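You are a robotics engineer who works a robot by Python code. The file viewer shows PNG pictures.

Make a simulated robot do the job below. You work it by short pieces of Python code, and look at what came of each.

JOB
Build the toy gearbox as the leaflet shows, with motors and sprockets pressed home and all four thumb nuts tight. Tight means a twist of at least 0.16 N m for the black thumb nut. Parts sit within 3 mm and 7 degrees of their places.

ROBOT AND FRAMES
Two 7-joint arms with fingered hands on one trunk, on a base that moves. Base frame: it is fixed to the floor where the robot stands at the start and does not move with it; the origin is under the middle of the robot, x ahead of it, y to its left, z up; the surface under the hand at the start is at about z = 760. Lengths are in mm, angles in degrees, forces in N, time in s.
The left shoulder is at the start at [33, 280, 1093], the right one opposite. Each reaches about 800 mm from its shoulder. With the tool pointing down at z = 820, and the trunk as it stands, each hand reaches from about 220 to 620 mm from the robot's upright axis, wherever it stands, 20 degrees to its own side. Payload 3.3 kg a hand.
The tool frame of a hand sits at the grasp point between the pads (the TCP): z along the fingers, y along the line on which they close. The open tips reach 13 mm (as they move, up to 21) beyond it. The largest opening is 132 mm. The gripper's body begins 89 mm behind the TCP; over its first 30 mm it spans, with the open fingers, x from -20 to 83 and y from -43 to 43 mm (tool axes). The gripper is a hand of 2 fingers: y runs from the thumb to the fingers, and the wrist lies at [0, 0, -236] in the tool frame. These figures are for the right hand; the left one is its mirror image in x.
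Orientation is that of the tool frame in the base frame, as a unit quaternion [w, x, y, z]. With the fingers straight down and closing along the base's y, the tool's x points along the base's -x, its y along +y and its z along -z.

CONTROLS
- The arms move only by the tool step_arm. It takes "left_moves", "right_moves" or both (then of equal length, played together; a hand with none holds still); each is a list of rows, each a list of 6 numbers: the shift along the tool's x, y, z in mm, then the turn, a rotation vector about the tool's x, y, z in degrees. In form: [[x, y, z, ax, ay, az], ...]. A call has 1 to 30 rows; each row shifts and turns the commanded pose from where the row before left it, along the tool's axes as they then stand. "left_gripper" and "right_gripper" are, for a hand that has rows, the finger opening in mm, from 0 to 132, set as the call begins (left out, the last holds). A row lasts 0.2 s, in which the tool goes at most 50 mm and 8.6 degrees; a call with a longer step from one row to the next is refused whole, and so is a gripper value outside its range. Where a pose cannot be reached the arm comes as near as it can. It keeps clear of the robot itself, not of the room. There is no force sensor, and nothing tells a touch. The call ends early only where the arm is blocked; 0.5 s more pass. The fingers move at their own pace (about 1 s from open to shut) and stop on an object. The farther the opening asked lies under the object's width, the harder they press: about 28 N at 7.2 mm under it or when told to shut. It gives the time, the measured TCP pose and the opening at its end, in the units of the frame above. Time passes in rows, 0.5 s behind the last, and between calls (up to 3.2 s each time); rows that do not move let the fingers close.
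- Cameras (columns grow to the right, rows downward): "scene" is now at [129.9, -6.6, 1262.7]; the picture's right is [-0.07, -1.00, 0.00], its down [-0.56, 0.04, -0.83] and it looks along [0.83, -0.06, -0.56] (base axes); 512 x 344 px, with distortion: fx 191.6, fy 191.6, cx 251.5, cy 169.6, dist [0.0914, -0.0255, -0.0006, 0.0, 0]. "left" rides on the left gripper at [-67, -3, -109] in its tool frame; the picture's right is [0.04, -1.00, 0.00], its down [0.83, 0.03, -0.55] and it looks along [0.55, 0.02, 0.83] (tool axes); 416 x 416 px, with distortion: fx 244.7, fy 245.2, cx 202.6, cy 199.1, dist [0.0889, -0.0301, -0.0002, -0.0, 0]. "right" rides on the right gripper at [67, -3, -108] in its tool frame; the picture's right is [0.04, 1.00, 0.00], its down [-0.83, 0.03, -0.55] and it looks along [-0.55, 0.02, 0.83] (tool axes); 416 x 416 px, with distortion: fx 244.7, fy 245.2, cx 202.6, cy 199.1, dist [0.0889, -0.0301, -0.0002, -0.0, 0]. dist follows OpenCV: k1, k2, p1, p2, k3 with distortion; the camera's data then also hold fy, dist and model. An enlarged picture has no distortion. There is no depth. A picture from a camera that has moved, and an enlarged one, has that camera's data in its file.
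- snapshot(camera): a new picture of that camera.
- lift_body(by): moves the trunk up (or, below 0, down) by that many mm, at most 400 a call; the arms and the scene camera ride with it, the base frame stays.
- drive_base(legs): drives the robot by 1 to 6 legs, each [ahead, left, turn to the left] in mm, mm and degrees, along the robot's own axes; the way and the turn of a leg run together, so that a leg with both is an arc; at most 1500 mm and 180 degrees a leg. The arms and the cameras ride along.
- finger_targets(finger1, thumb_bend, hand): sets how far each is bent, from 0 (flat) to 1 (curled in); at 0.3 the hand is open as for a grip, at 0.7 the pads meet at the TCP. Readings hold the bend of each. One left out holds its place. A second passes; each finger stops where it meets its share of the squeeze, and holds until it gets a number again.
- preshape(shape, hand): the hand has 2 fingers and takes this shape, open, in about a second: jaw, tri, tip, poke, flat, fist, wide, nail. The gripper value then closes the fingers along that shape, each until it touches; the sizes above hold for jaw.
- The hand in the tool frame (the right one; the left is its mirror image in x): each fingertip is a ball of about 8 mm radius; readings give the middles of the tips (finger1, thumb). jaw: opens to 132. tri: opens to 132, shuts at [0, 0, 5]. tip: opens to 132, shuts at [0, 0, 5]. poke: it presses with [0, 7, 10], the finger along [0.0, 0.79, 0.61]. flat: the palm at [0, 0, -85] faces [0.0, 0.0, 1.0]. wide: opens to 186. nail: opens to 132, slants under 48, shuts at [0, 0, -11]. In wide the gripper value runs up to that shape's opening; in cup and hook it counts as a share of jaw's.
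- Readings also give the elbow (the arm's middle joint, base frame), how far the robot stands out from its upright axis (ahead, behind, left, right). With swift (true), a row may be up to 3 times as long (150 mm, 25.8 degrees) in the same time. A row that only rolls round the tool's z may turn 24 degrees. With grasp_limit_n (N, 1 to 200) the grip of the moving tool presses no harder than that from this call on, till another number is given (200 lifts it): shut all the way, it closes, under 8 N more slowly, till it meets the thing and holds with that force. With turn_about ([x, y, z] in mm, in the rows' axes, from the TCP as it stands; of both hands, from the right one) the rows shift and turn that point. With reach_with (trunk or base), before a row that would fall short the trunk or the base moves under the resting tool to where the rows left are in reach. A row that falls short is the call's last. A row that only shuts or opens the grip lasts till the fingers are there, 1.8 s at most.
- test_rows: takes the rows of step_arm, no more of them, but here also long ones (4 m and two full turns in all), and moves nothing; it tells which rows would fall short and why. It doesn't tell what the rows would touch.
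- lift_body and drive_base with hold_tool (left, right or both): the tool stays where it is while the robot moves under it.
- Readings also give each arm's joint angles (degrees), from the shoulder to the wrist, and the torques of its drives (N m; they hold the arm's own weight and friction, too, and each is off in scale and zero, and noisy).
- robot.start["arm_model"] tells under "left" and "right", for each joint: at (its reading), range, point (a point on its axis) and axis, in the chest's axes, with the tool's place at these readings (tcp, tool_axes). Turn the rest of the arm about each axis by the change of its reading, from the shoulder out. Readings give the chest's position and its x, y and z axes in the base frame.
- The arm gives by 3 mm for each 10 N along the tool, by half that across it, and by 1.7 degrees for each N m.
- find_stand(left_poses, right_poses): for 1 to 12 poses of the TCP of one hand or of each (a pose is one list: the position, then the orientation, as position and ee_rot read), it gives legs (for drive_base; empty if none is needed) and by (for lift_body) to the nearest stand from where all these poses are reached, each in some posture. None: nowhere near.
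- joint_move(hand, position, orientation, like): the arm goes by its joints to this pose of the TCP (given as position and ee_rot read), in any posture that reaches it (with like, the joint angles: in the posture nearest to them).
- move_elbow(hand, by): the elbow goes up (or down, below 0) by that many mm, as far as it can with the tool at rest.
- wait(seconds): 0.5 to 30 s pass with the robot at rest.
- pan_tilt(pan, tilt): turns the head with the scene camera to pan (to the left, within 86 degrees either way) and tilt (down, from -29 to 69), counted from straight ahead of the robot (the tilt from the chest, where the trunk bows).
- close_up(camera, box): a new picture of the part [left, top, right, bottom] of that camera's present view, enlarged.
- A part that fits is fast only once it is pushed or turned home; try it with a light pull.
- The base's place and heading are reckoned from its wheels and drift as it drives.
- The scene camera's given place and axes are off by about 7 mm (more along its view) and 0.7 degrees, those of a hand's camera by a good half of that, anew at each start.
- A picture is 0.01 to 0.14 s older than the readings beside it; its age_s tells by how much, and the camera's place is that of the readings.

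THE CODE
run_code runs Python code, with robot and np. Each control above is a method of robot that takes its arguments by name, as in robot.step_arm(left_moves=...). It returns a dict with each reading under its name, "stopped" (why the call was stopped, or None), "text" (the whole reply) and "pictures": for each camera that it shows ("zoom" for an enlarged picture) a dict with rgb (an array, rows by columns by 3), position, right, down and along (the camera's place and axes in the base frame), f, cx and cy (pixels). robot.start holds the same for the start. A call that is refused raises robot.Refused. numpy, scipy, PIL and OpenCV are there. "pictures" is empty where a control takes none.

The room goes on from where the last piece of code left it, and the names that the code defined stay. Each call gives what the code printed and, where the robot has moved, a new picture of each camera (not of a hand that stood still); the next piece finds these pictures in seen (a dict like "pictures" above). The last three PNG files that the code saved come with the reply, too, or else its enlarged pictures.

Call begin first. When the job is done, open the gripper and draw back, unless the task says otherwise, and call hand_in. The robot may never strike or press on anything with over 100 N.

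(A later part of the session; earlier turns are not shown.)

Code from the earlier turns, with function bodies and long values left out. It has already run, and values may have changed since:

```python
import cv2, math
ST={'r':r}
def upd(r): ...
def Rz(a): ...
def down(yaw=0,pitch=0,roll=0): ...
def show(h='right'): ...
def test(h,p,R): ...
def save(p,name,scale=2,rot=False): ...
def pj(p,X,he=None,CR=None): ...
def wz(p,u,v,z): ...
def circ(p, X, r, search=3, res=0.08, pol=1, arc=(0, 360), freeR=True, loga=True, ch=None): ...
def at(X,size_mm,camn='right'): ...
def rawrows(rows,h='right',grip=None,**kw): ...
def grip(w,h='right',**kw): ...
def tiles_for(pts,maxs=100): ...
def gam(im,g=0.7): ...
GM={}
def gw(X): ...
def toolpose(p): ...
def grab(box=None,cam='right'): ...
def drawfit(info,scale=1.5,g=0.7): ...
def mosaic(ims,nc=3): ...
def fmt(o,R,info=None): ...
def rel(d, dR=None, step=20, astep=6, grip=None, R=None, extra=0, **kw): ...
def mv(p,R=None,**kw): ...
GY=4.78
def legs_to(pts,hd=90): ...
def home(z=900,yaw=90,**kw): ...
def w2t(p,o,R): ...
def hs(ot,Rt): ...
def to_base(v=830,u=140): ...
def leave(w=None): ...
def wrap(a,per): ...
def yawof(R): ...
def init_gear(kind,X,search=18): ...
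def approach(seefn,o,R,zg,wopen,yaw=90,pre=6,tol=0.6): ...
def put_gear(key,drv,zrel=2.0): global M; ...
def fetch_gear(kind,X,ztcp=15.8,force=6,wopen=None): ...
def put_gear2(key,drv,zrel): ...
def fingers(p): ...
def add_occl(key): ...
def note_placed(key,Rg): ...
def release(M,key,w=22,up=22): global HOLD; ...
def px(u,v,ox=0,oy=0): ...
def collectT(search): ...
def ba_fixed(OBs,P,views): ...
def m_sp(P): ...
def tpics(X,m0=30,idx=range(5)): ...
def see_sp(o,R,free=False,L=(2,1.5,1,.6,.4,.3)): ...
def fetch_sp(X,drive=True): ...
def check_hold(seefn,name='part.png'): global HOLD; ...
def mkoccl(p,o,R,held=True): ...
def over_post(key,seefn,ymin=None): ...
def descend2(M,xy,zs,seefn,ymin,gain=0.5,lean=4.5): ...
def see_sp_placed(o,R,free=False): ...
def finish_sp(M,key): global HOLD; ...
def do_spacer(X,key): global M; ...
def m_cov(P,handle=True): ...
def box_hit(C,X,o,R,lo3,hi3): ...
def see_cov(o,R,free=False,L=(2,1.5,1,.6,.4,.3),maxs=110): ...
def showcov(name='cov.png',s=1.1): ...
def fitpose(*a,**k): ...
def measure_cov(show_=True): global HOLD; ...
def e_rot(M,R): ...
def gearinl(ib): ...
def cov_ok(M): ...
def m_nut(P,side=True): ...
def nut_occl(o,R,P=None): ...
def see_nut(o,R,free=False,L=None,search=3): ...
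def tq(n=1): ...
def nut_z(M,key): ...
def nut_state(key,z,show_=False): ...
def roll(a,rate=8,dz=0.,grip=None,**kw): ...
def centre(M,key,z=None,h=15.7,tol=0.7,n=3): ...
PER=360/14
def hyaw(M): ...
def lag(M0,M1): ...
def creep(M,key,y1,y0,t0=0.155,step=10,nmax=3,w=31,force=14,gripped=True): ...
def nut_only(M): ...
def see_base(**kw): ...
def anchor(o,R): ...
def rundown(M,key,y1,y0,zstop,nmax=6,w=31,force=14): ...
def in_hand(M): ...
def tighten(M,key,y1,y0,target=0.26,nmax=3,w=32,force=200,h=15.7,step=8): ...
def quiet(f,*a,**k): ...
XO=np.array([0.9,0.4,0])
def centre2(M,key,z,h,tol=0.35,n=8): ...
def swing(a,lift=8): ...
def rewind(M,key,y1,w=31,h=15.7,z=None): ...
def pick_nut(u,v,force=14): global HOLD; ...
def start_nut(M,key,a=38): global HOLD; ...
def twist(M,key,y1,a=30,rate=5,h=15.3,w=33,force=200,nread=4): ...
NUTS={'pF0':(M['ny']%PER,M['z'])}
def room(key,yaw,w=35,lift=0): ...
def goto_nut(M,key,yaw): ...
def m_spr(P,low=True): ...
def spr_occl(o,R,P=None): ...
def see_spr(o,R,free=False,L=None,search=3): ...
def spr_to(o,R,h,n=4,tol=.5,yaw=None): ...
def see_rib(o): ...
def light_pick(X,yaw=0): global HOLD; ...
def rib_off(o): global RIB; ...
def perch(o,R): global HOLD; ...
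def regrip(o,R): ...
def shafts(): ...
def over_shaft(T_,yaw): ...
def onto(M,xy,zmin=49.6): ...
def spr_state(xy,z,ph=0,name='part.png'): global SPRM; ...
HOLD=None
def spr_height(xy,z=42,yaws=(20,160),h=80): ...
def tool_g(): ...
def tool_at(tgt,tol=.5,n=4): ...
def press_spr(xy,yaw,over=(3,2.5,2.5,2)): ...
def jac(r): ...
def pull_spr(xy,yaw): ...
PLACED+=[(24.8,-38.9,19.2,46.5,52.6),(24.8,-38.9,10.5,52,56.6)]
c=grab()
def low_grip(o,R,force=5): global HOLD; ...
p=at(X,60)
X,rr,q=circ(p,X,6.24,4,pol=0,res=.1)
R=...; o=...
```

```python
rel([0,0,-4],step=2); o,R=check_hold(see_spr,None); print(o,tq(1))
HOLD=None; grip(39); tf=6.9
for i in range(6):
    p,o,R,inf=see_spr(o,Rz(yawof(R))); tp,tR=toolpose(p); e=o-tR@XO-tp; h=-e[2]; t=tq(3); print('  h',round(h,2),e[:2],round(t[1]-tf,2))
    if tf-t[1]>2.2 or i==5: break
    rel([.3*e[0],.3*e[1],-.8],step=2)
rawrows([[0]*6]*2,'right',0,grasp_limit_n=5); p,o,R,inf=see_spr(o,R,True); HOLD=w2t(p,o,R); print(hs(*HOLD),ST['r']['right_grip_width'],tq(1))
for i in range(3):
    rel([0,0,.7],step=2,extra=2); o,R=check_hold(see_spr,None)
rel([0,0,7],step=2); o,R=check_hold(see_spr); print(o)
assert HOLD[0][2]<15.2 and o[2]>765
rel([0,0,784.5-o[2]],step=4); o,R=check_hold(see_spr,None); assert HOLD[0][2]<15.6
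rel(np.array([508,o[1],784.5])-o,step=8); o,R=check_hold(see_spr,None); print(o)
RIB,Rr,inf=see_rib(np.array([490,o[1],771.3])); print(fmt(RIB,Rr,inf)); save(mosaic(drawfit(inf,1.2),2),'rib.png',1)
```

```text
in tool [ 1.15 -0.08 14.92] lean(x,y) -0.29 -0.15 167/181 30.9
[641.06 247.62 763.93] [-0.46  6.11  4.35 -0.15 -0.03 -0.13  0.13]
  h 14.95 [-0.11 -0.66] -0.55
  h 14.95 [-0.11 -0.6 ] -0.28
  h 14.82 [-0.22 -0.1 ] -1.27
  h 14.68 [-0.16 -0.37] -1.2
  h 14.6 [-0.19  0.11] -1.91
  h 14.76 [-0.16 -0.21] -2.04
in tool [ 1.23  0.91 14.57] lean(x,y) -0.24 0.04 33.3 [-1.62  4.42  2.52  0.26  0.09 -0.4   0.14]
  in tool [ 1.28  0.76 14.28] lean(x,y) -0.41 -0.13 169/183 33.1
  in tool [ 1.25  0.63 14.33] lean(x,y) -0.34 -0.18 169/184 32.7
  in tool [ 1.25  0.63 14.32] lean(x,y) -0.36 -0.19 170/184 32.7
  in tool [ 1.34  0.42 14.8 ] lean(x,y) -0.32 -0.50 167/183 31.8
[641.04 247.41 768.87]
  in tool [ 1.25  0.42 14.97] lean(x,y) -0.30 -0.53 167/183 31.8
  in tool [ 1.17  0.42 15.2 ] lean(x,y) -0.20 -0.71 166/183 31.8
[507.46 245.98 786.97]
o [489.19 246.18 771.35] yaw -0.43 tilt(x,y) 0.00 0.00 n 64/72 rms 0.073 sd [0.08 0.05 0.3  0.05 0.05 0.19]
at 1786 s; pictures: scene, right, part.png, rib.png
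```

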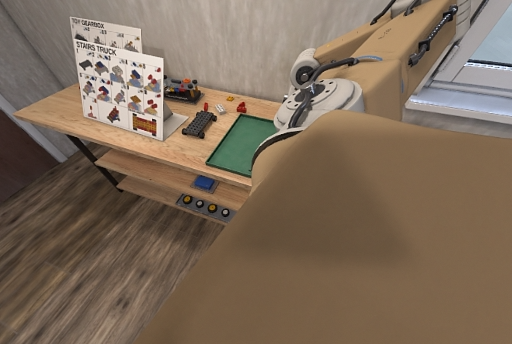

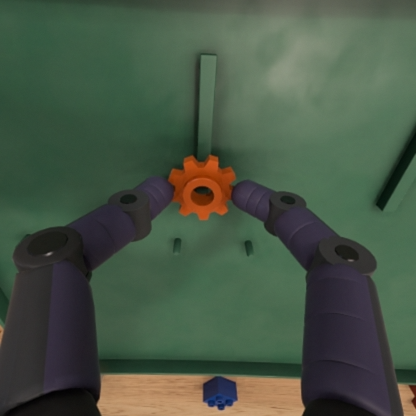

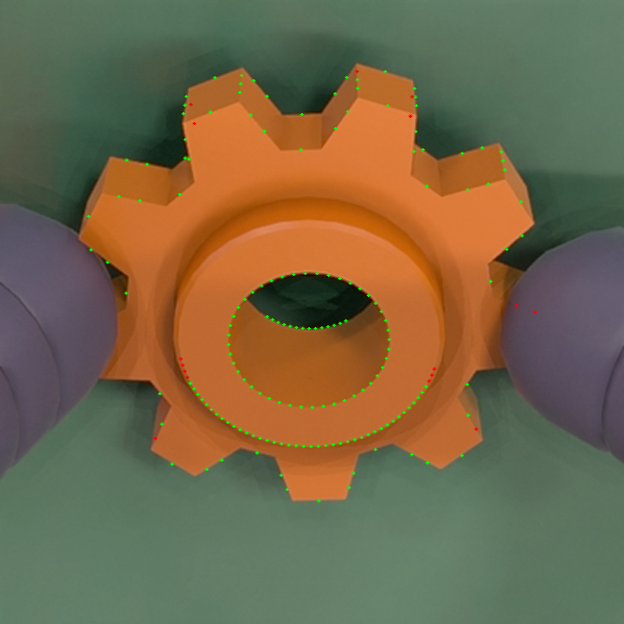

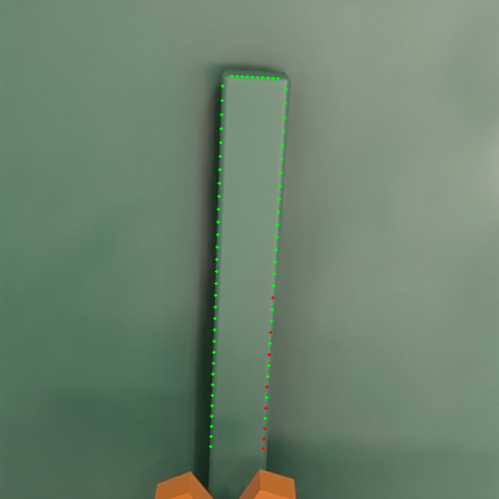

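```python
rel([0,0,777-o[2]],step=4); o,R=check_hold(see_spr,None); print(o)
o,R=perch(o,R)
regrip(o,R); show()
```

```text
in tool [ 1.18  1.12 15.53] lean(x,y) -0.32 1.34 169/186 31.0
[508.03 249.17 775.12]
  in tool [ 1.14  1.13 15.61] lean(x,y) -0.28 1.33 172/186 30.7
    [508.8  248.52 773.01] 0.22 [4.48 1.22]
  in tool [ 1.13  1.14 15.59] lean(x,y) -0.21 1.16 170/186 30.7
    [508.77 248.73 772.65] -0.27 [3.9  1.35]
  in tool [ 1.09  1.13 15.61] lean(x,y) 0.08 1.32 170/186 30.7
    [508.94 249.64 771.19] 0.26 [4.38 1.48]
  in tool [ 1.17  1.21 14.72] lean(x,y) 0.13 0.33 171/186 30.7
    [508.82 249.58 772.13] 0.76 [4.15 1.24]
off 0.5561296105958737
o [507.96 249.14 771.86] yaw 4.45 tilt(x,y) 0.04 0.16 n 177/191 rms 0.042 sd [0.2  0.04 0.3  0.45 0.34 0.21] 0.2857844557845686
  err [-0.42  0.7  -3.06] 177 191 [4.34 1.75]
  err [-0.07  0.07  0.63] 176 191 [5.02 1.75]
  err [-0.18 -0.25 -0.16] 178 191 [4.64 1.53]
  w 31.0 [[0.1, 22.8, 4.7], [-0.3, -23.4, 3.9]]
  in tool [ 1.11  0.06 10.48] lean(x,y) 0.17 -0.48 171/186
  in tool [ 0.98  0.09 10.57] lean(x,y) 0.56 -0.61 165/186 31.2
  in tool [ 0.73  0.1  10.97] lean(x,y) 0.66 -0.45 178/186 31.2
right p [625.29 177.77 902.8 ] yaw,pitch,roll [90.    0.26  0.02] w 31.2 j [46.2, 133.9, -82.5, 98.5, -56.6, 25.6, -25.5] elb [ 459.   70. 1288.] t 1798.8
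at 1799 s; pictures: scene, right, pick.png, part.png
```

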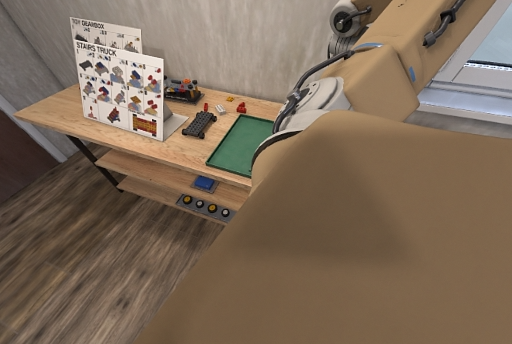

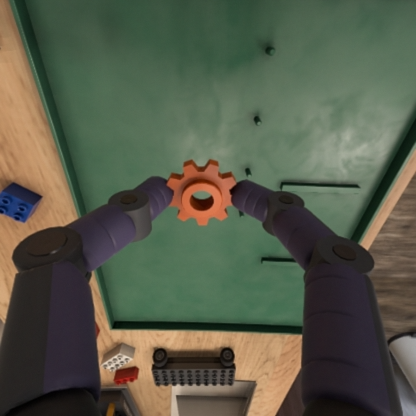

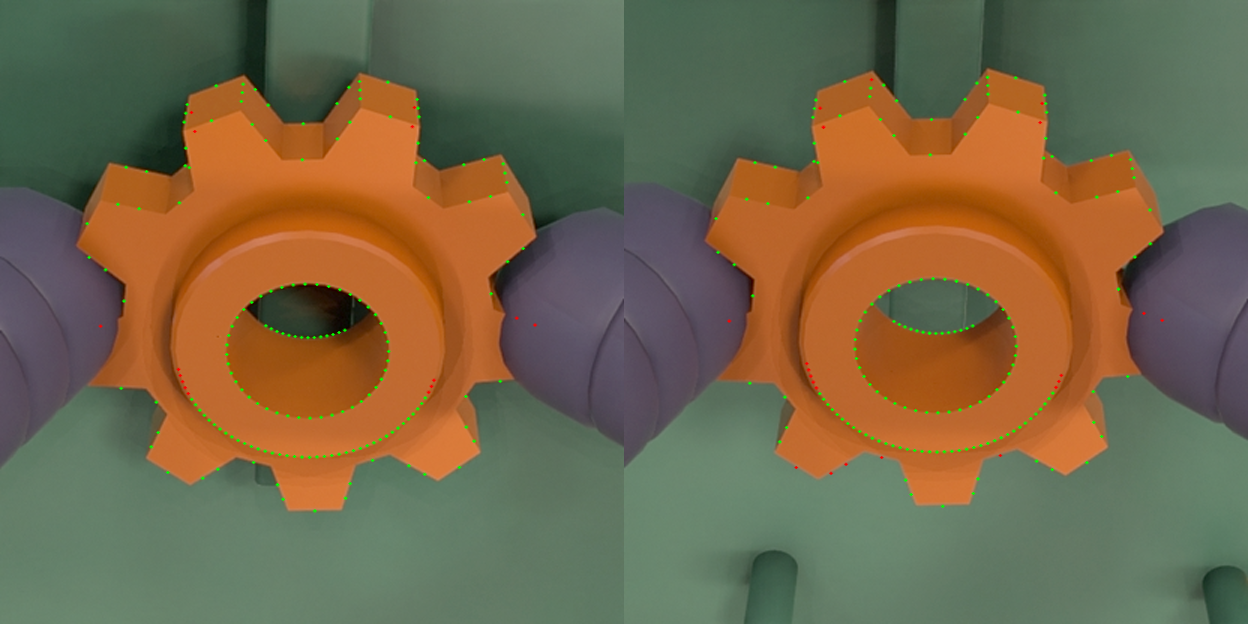

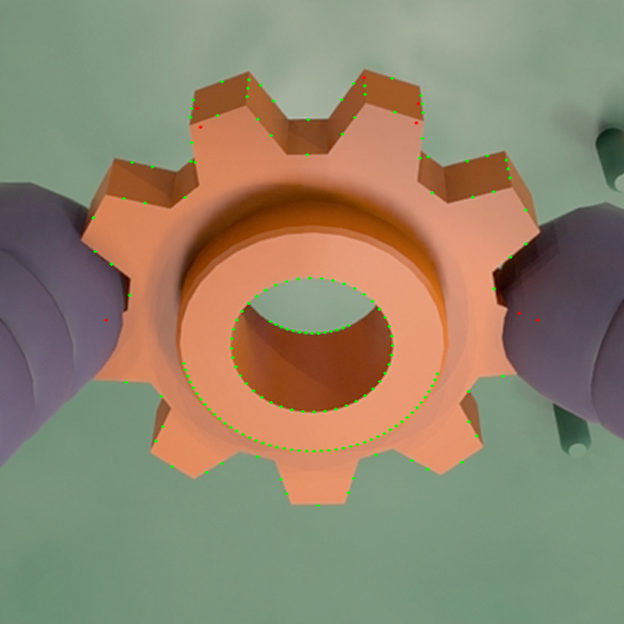

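```python
to_base(800); check_hold(see_spr,None); assert HOLD[0][2]<12.3
M=over_shaft([-25.15,-38.6,54.5],45)
assert np.linalg.norm(M['og'][:2]-[-25.15,-38.6])<.8
M=onto(M,[-25.0,-38.6])
```

```text
rob (array([138.51, 804.27]), np.float64(89.79040357911666))
o [814.9  894.55 789.44] yaw 4.76 tilt(x,y) 0.03 -0.04 n 430/818 rms 0.086 sd [0.07 0.07 0.14 0.04 0.06 0.03]
anchor shift [-5.6   0.85  0.34] -0.02
(array([144.14, 803.22]), np.float64(89.80750447361369))
right p [824.07 811.16 898.86] yaw,pitch,roll [89.76  0.02 -0.26] w 30.8 j [46.1, 133.3, -83.0, 97.7, -56.4, 25.2, -25.7] elb [ 658.  708. 1291.] t 1804.3
  in tool [ 0.83  0.16 10.83] lean(x,y) 0.93 -0.11 157/186 30.8
part [-24.87 -38.13  73.58] lean [-0.6  -0.38] yaw 48.5 | tcp [-24.18 -37.61  84.48] | hold [ 0.8   0.16 10.9 ] | fit 590/840 155/186 db [-0.92 -1.74  0.07] w 30.7
part [-24.22 -38.1   64.53] lean [-0.07 -0.17] yaw 48.5 | tcp [-23.43 -37.56  75.46] | hold [ 0.78  0.16 10.94] | fit 515/709 152/186 db [-0.88 -0.8   1.  ] w 30.7
part [-25.55 -39.39  57.03] lean [-0.01 -0.09] yaw 48.4 | tcp [-24.79 -38.86  67.98] | hold [ 0.76  0.14 10.96] | fit 376/468 155/189 db [-1.01 -0.97 -0.97] w 30.7
part [-25.44 -38.13  56.33] lean [0.05 0.07] yaw 48.5 | tcp [-24.63 -37.54  67.19] | hold [ 0.84  0.14 10.88] | fit 623/798 157/189 db [-0.59 -0.19 -0.8 ] w 30.7
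part [-25.01 -38.43  55.54] lean [ 0.03 -0.05] yaw 48.5 | tcp [-24.25 -37.91  66.52] | hold [ 0.75  0.15 10.99] | fit 550/752 152/185 db [-1.76 -1.17  0.39] w 30.7
part [-24.74 -38.26  54.67] lean [0.15 0.06] yaw 48.5 | tcp [-23.91 -37.68  65.54] | hold [ 0.83  0.14 10.88] | fit 455/579 156/189 db [ 0.65  0.09 -0.13] w 30.7
   tq [-2.73  7.07  4.65  0.13 -0.09 -0.29  0.2 ]
part [-25.62 -38.71  52.97] lean [ 0.6  -0.05] yaw 48.6 | tcp [-24.73 -38.17  63.91] | hold [ 0.85  0.22 10.95] | fit 626/848 150/186 db [-2.17  0.12  0.62] w 30.7
   tq [-2.67  6.32  4.23 -0.08 -0.02 -0.21  0.14]
part [-24.55 -38.31  51.95] lean [0.06 0.02] yaw 48.5 | tcp [-23.78 -37.77  62.92] | hold [ 0.76  0.14 10.98] | fit 393/479 155/188 db [-1.81 -0.01 -0.53] w 30.7
   tq [-1.99  6.58  4.4   0.31 -0.09 -0.26  0.22]
part [-25.3  -38.81  50.54] lean [-0.3   0.14] yaw 48.3 | tcp [-24.45 -38.04  61.2 ] | hold [ 0.97  0.03 10.68] | fit 439/610 158/189 db [-0.58 -1.68 -0.77] w 30.7
   tq [-2.    6.96  4.44  0.52 -0.02 -0.23  0.22]
part [-24.12 -38.59  49.35] lean [0.34 0.3 ] yaw 48.4 | tcp [-23.24 -37.93  60.19] | hold [ 0.93  0.12 10.85] | fit 522/790 145/189 db [-0.8  -1.02 -0.25] w 30.7
   tq [-2.74  6.49  3.98  0.04  0.04 -0.05  0.14]
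at 1812 s; pictures: scene, right, left, part.png
```

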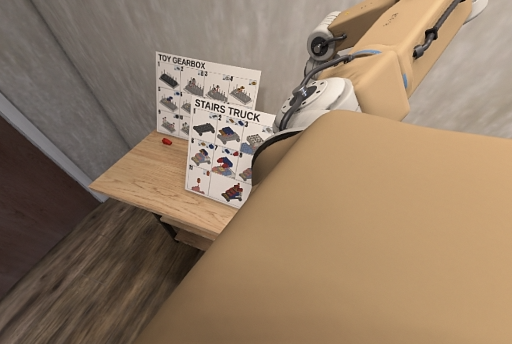

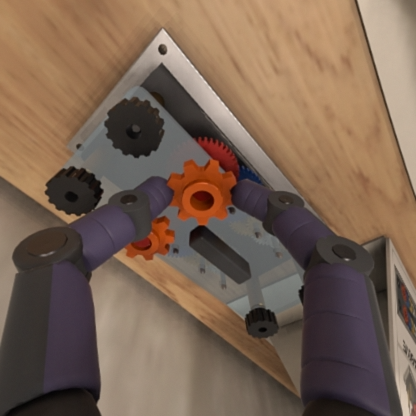

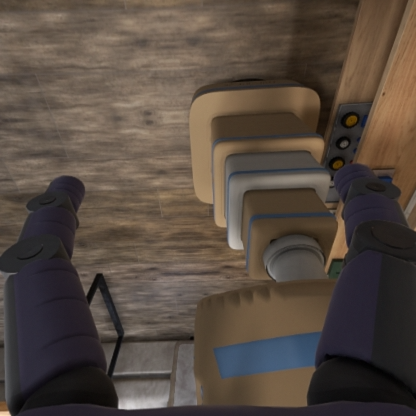

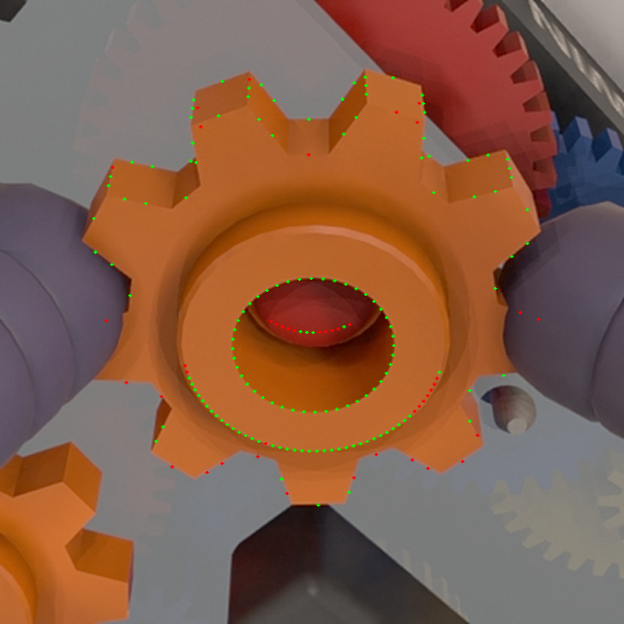

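```python
grip(42); HOLD=None; M=spr_state([-25,-38.8],43,name=None)
rel([0,0,22],step=6); M=spr_state([-25,-38.8],M['og'][2],name='before.png')
assert M['og'][2]<44.5 and np.degrees(np.linalg.norm(M['Rg'][:2,2]))<2.5
press_spr([-25,-39],90)
grip(42); M=spr_height([-25,-38.7],43)
```

```text
sprocket [-23.84 -38.59  42.04] lean [-0.39  0.15] yaw 6.7 fit 146/177 | tcp [-23.08 -37.98  60.27] base 677/1152 tq [-2.53, 7.08, 4.05, 0.1, -0.16, -0.11, 0.08]
sprocket [-23.91 -38.73  41.95] lean [-0.4   0.56] yaw 6.7 fit 151/180 | tcp [-24.25 -38.1   81.75] base 579/1009 tq [-3.38, 7.05, 4.37, -0.22, 0.0, -0.14, 0.1]
[[0.2, 4.4, 6.5], [-0.5, -7.4, 4.8]]
tool [-24.4  -37.94  72.32] err [-0.2  -0.16 -0.32]
free [-2.36  7.75  4.46 -0.13 -0.04 -0.15  0.13]
3 [-24.95 -37.77  68.66] [-0.58 -2.08 -0.98  0.15  0.12  0.1  -0.  ] 0.0 [[0.2, 4.5, 4.7], [0.4, -6.1, 2.9]]
5.5 [-25.09 -37.96  68.62] [-0.62 -3.02 -2.45  0.89 -0.17  0.08 -0.02] 0.0 [[0.2, 4.5, 4.7], [0.4, -6.1, 2.9]]
8.0 [-25.06 -38.45  69.15] [-1.14 -4.53 -2.63  1.06 -0.12 -0.01  0.05] 0.0 [[0.2, 4.5, 4.7], [0.4, -6.1, 2.9]]
10.0 [-25.13 -38.01  68.32] [-0.65 -5.66 -4.03  1.49 -0.01 -0.12  0.01] 0.0 [[0.2, 4.5, 4.7], [0.4, -6.1, 2.9]]
sprocket [-23.99 -38.65  43.33] lean [-0.22  0.26] yaw 6.7 fit 151/181 | tcp [-34.18 -43.    80.4 ] base 317/532 tq [-2.73, 6.45, 4.7, 0.19, 0.03, -0.19, 0.1]
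   shaft top [-0.9  -0.35  0.  ] 4.802528042975936 0.9305555555555556
sprocket [-25.78 -38.71  43.02] lean [-0.18 -0.07] yaw 6.7 fit 173/178 | tcp [-14.96 -41.39  79.83] base 368/609 tq [-2.72, 9.34, 3.75, -0.63, -0.07, -0.22, 0.19]
   shaft top [ 0.9  -0.29  0.  ] 4.846970699170184 1.0
hub top [-24.83 -38.97  56.65] shaft top [-24.84 -38.97  55.16]
at 1836 s; pictures: scene, right, before.png, press.png, part.png
```

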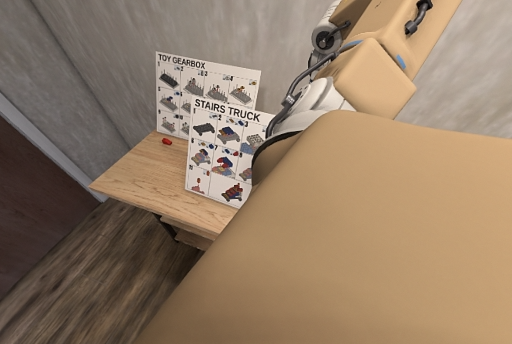

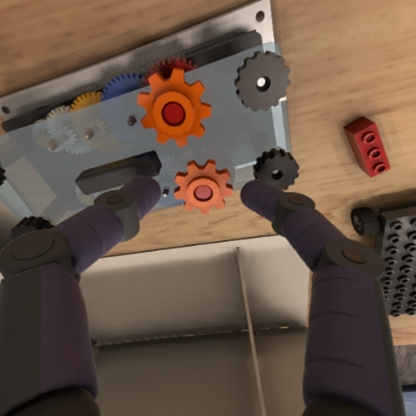

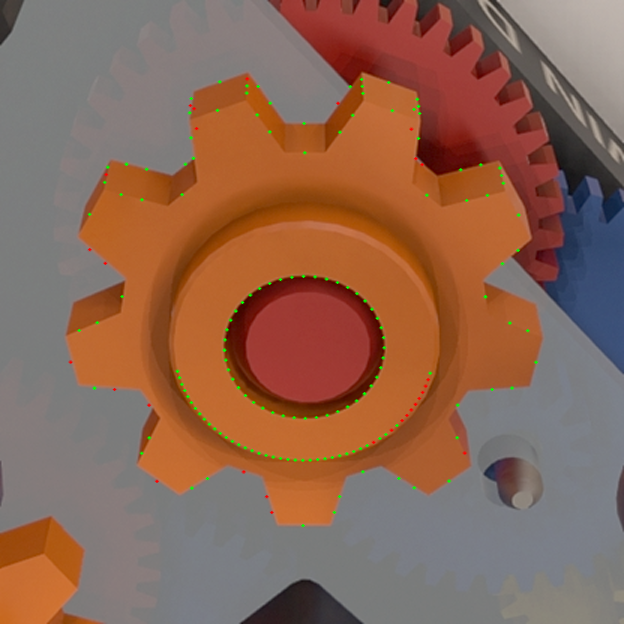

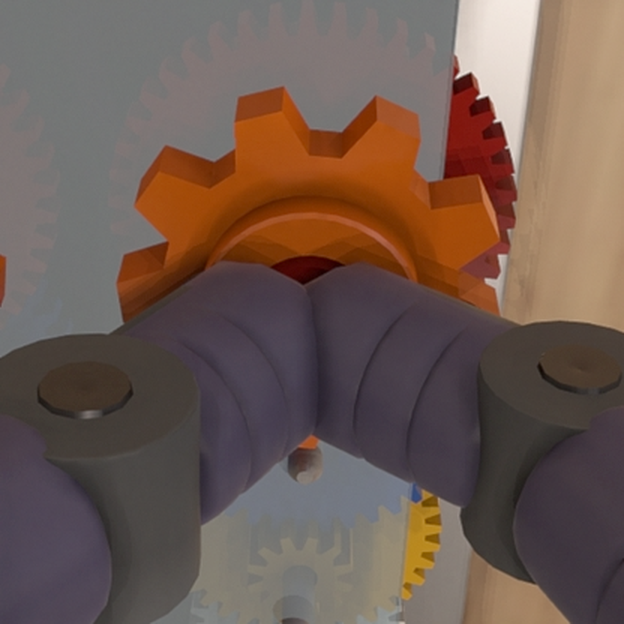

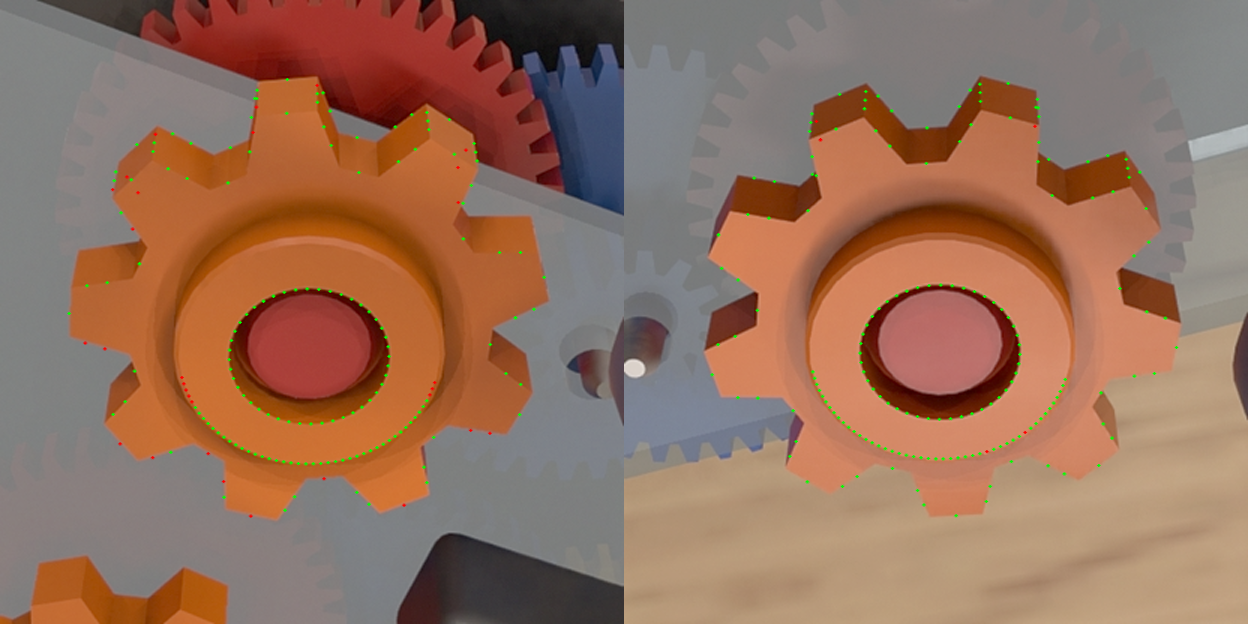

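```python
PLACED+=[(-24.8,-38.9,19.2,46.5,52.6),(-24.8,-38.9,10.5,52,56.6)]
mv(gw([0,-50,105]),down(90+GY),grip=100)
c,ob,Rb,ib=see_base(maxs=100); print(ib['inl'],ib['n'])
for k in NUTS:
    p,o,R,ip=see_nut(ob+Rb@[GM[k][0],GM[k][1],42.5],Rb,True); og=(o-ob)@Rb; Rg=Rb.T@R
    print(k,og,np.degrees(Rg[:2,2]),'phase',round(yawof(Rg)%PER,1),'was',round(NUTS[k][0],1),ip['inl'],ip['n'])
p,o,R,ip=see_cov(ob+Rb@[0.5,-.3,39.2],Rb,True,L=(1,.7,.5,.4,.3)); print('cover',(o-ob)@Rb,np.degrees((Rb.T@R)[:2,2]),yawof(Rb.T@R),ip['inl'],ip['n'])
save(gam(grab([70,30,340,300])['rgb'],.8),'top.png',2.2)
mv(gw([-30,0,125]),down(0+GY)); show()
c=grab(); save(gam(c['rgb'],.8),'side.png',2.4)
```

```text
527 1116
pF0 [ 25.14 -83.69  42.03] [-0.02  0.09] phase 23.0 was 22.8 155 169
pN1 [-25.27  85.06  42.39] [ 0.06 -0.01] phase 8.6 was 8.6 177 181
pF1 [25.02 85.21 42.2 ] [0.06 0.04] phase 16.9 was 16.9 180 183
pN0 [-25.22 -83.73  42.18] [0.11 0.08] phase 18.5 was 18.4 152 170
cover [ 0.59 -0.61 39.36] [0.07 0.11] -0.020519270673364867 419 937
right p [789.46 891.72 915.26] yaw,pitch,roll [ 4.92 -0.14 -0.29] w 96.7 j [46.8, 127.1, -66.0, 104.8, -69.1, 20.9, 72.4] elb [ 672.  730. 1275.] t 1842.6
at 1843 s; pictures: scene, right, top.png, side.png
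```

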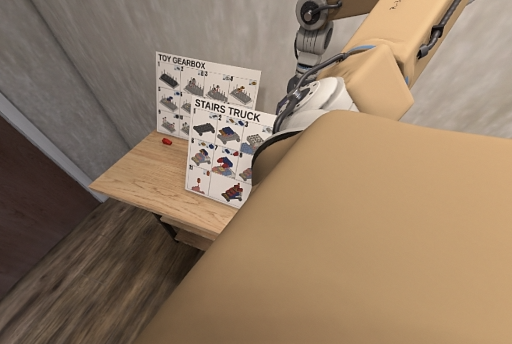

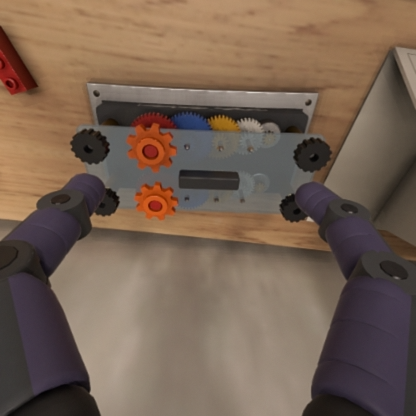

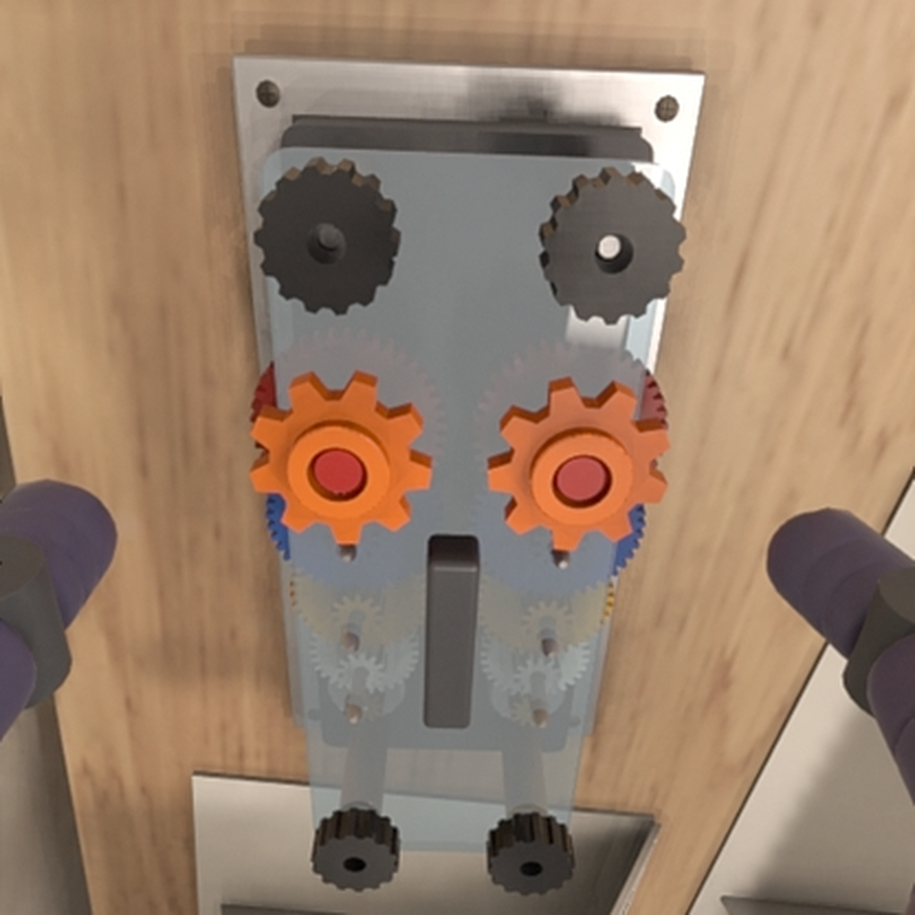

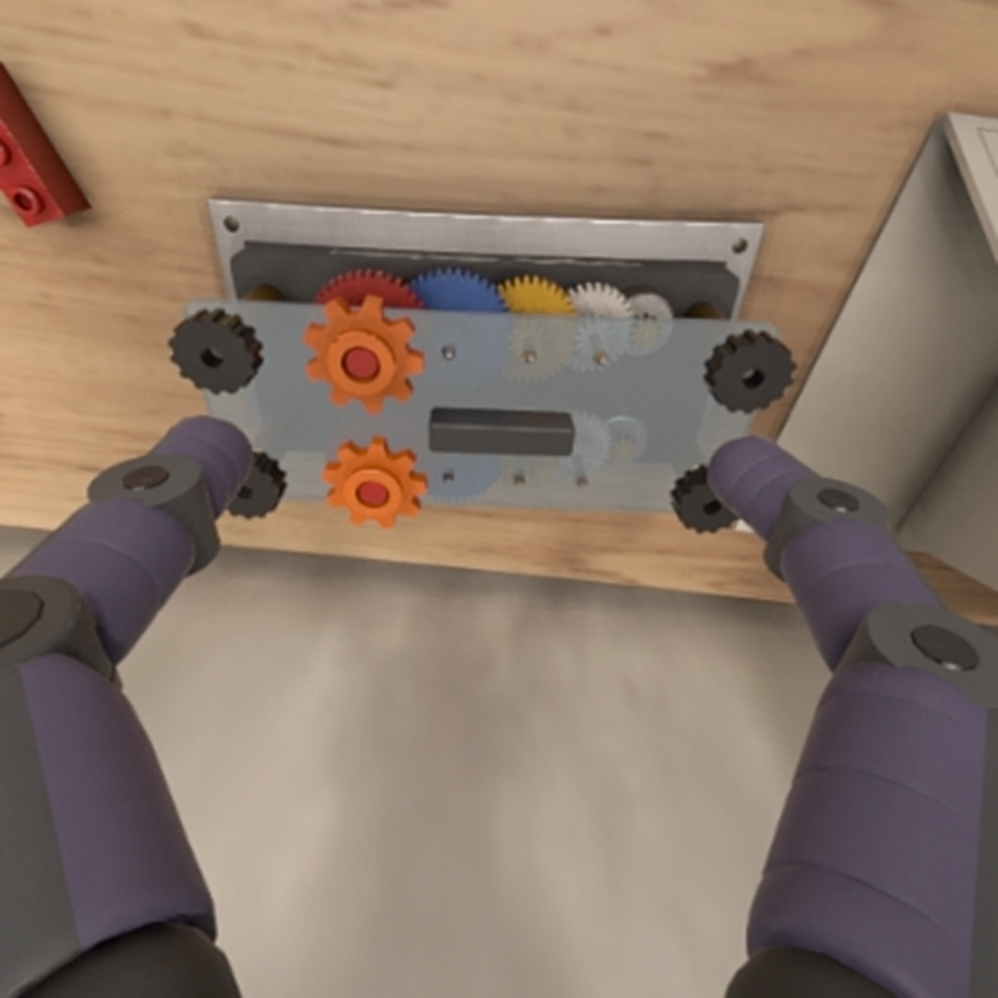

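```python
mv(gw([-10,-60,125]),down(90+GY)); home(); show()
import os,glob
print(os.getcwd(),[f for f in sorted(glob.glob('*.png'),key=os.path.getmtime) if not f[0].isdigit()])
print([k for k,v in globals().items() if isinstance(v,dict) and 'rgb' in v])
```

```text
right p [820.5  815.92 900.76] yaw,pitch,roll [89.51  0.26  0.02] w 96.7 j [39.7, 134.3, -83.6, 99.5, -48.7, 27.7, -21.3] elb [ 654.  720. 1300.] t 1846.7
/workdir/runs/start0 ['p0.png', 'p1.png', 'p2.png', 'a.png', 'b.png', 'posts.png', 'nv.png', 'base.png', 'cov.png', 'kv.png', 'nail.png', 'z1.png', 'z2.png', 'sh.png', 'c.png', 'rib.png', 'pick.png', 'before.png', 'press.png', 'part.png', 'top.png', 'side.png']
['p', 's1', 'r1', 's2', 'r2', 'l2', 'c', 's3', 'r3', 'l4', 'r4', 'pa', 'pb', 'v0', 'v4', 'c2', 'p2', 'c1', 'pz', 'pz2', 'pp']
at 1847 s; pictures: scene, right, 10463_zoom.png, 10465_zoom.png
```

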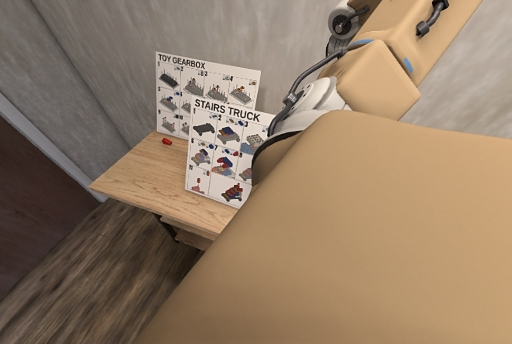

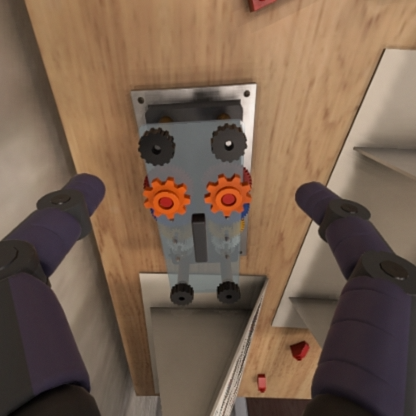

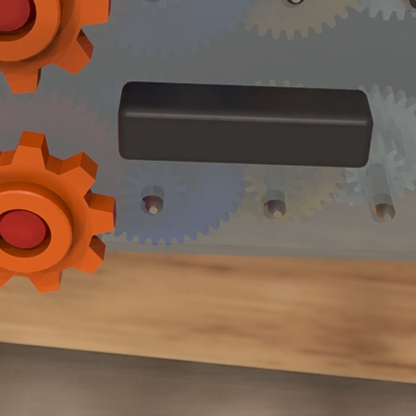

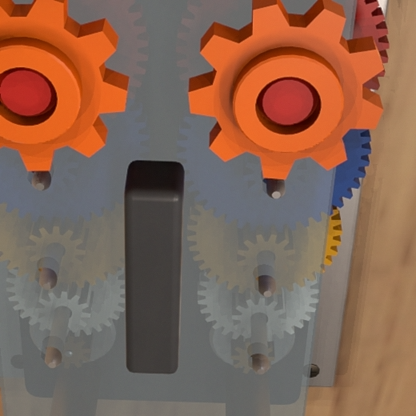

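```python
mv([785,900,925],down(70),grip=30); c=grab()
# unwarp the leaflet's face from several enlarged tiles
e0=np.array([717,1040,762.]); up=np.array([163,0,250.]); up/=np.linalg.norm(up); lf=np.array([0,1,0.])
pts=np.array([e0+a*lf+b*up for a in (0,330) for b in (0,130)]); ps=tiles_for(pts,75)
res=.3; aa,bb=np.meshgrid(np.arange(340,-10,-res),np.arange(140,-5,-res)); Xs=e0+aa[...,None]*lf+bb[...,None]*up; out=np.zeros(aa.shape+(3,),np.uint8)
for p in ps:
    uv=pj(p,Xs.reshape(-1,3)).reshape(aa.shape+(2,)).astype(np.float32); ok=(uv>2).all(-1)&(uv<413).all(-1)
    out[ok]=cv2.remap(p['rgb'],uv[...,0],uv[...,1],cv2.INTER_CUBIC)[ok]
save(gam(out,.8),'leaf.png',1.2)
```

```text
at 1848 s; pictures: scene, right, leaf.png
```

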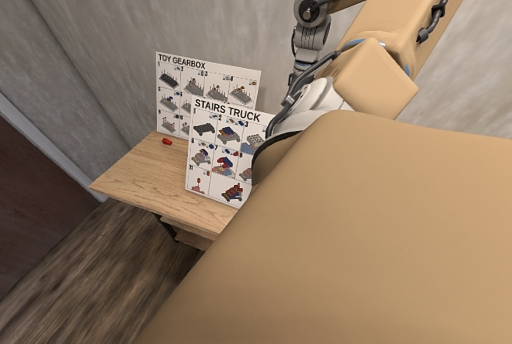

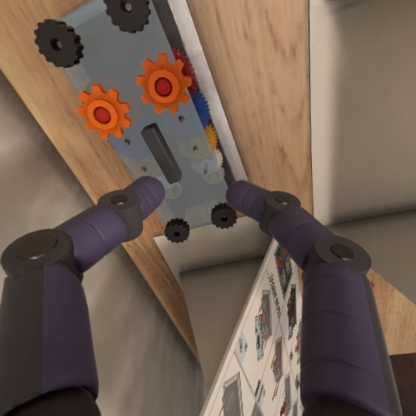

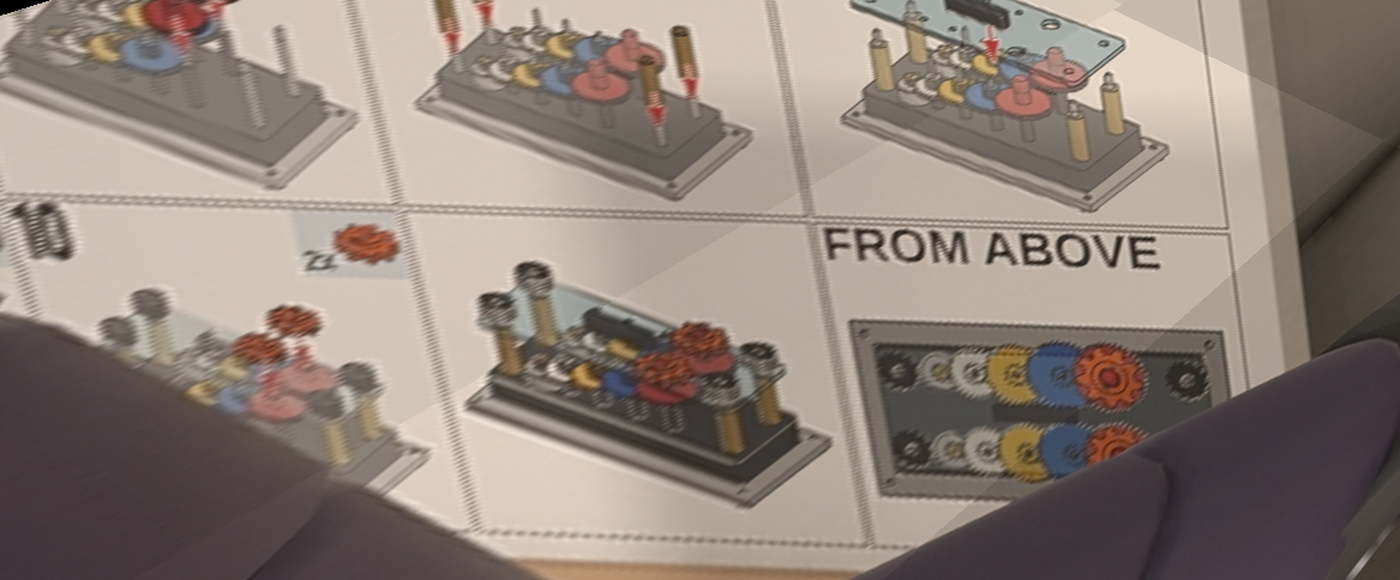

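```python
home(z=930); grip(110,grasp_limit_n=200)
c=grab(); save(gam(c['rgb'],.8),'top.png',2)
legs_to([(135,600),(-30,330)]); show(); upd(robot.wait(seconds=2))
c=grab(); save(gam(c['rgb'],.8),'c.png',2)
z=robot.close_up(camera='scene',box=[30,10,290,185])['pictures']['zoom']; save(z['rgb'],'end.png',2)
```

```text
rob (array([-25.52, 321.34]), np.float64(90.30750447361369))
right p [644.03 338.88 930.26] yaw,pitch,roll [89.66  0.15  0.06] w 109.2 j [37.7, 137.6, -79.5, 100.0, -51.4, 31.1, -22.1] elb [ 469.  239. 1319.] t 1854.5
at 1857 s; pictures: scene, right, left, top.png, c.png, end.png
```

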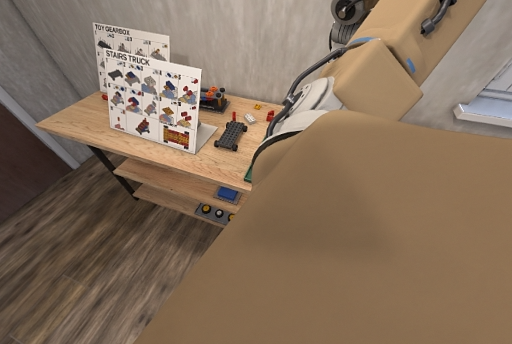

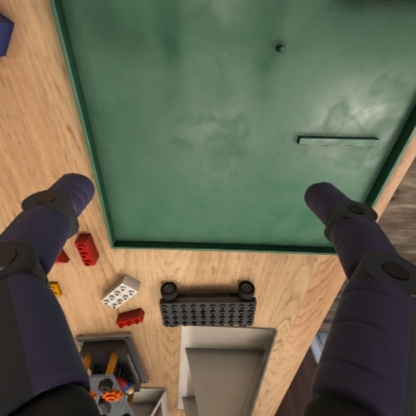

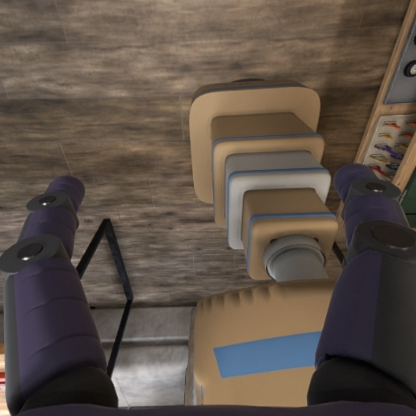

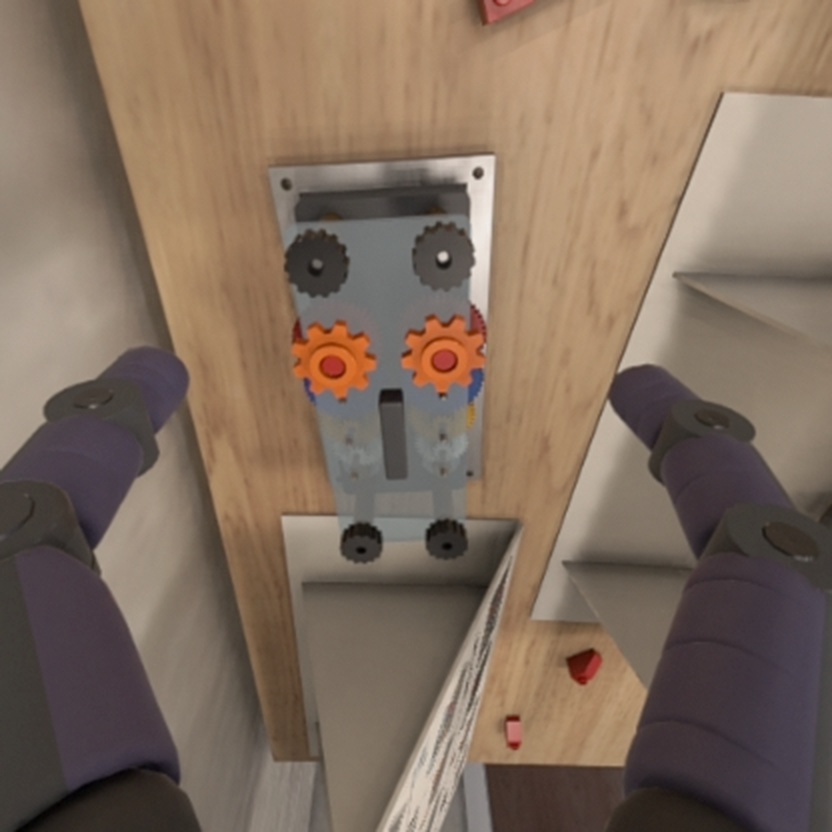

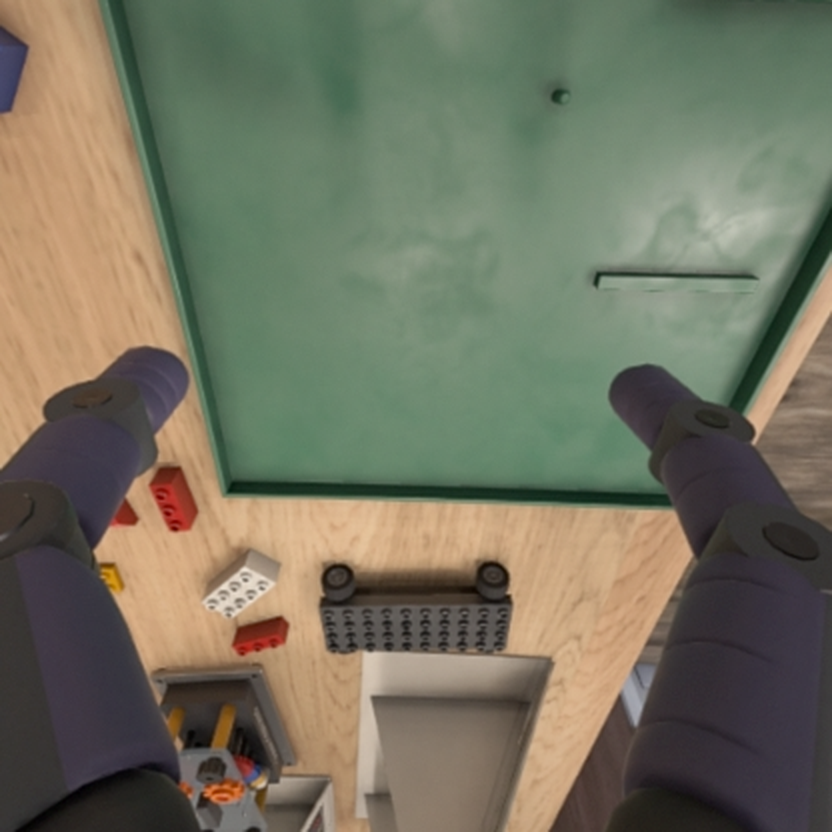

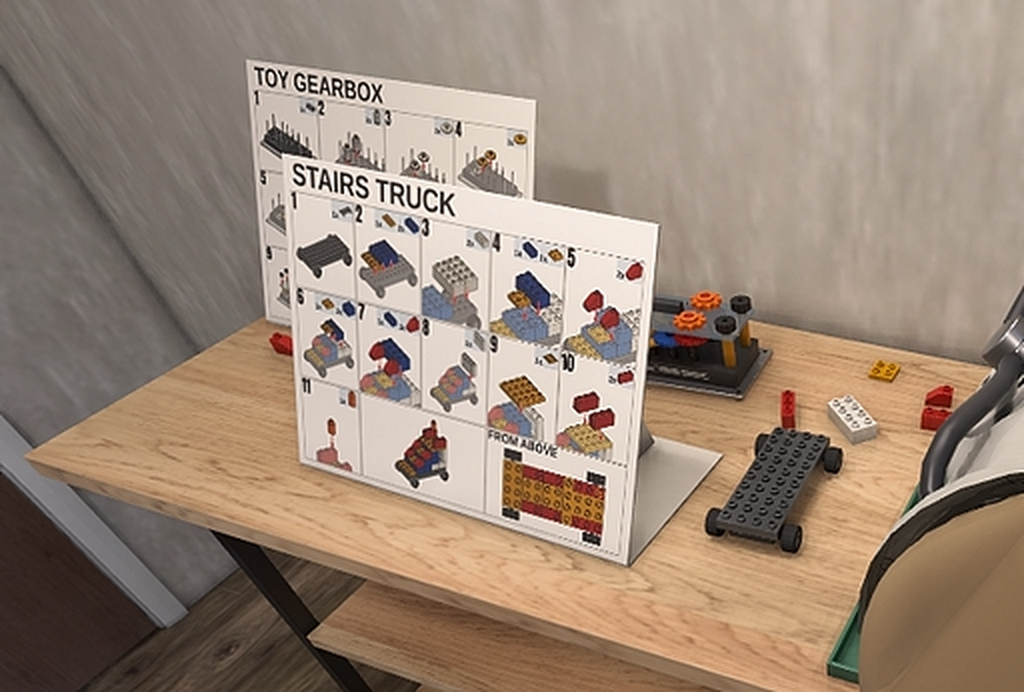

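Request:
hand_in()

```text
Handed in.
```

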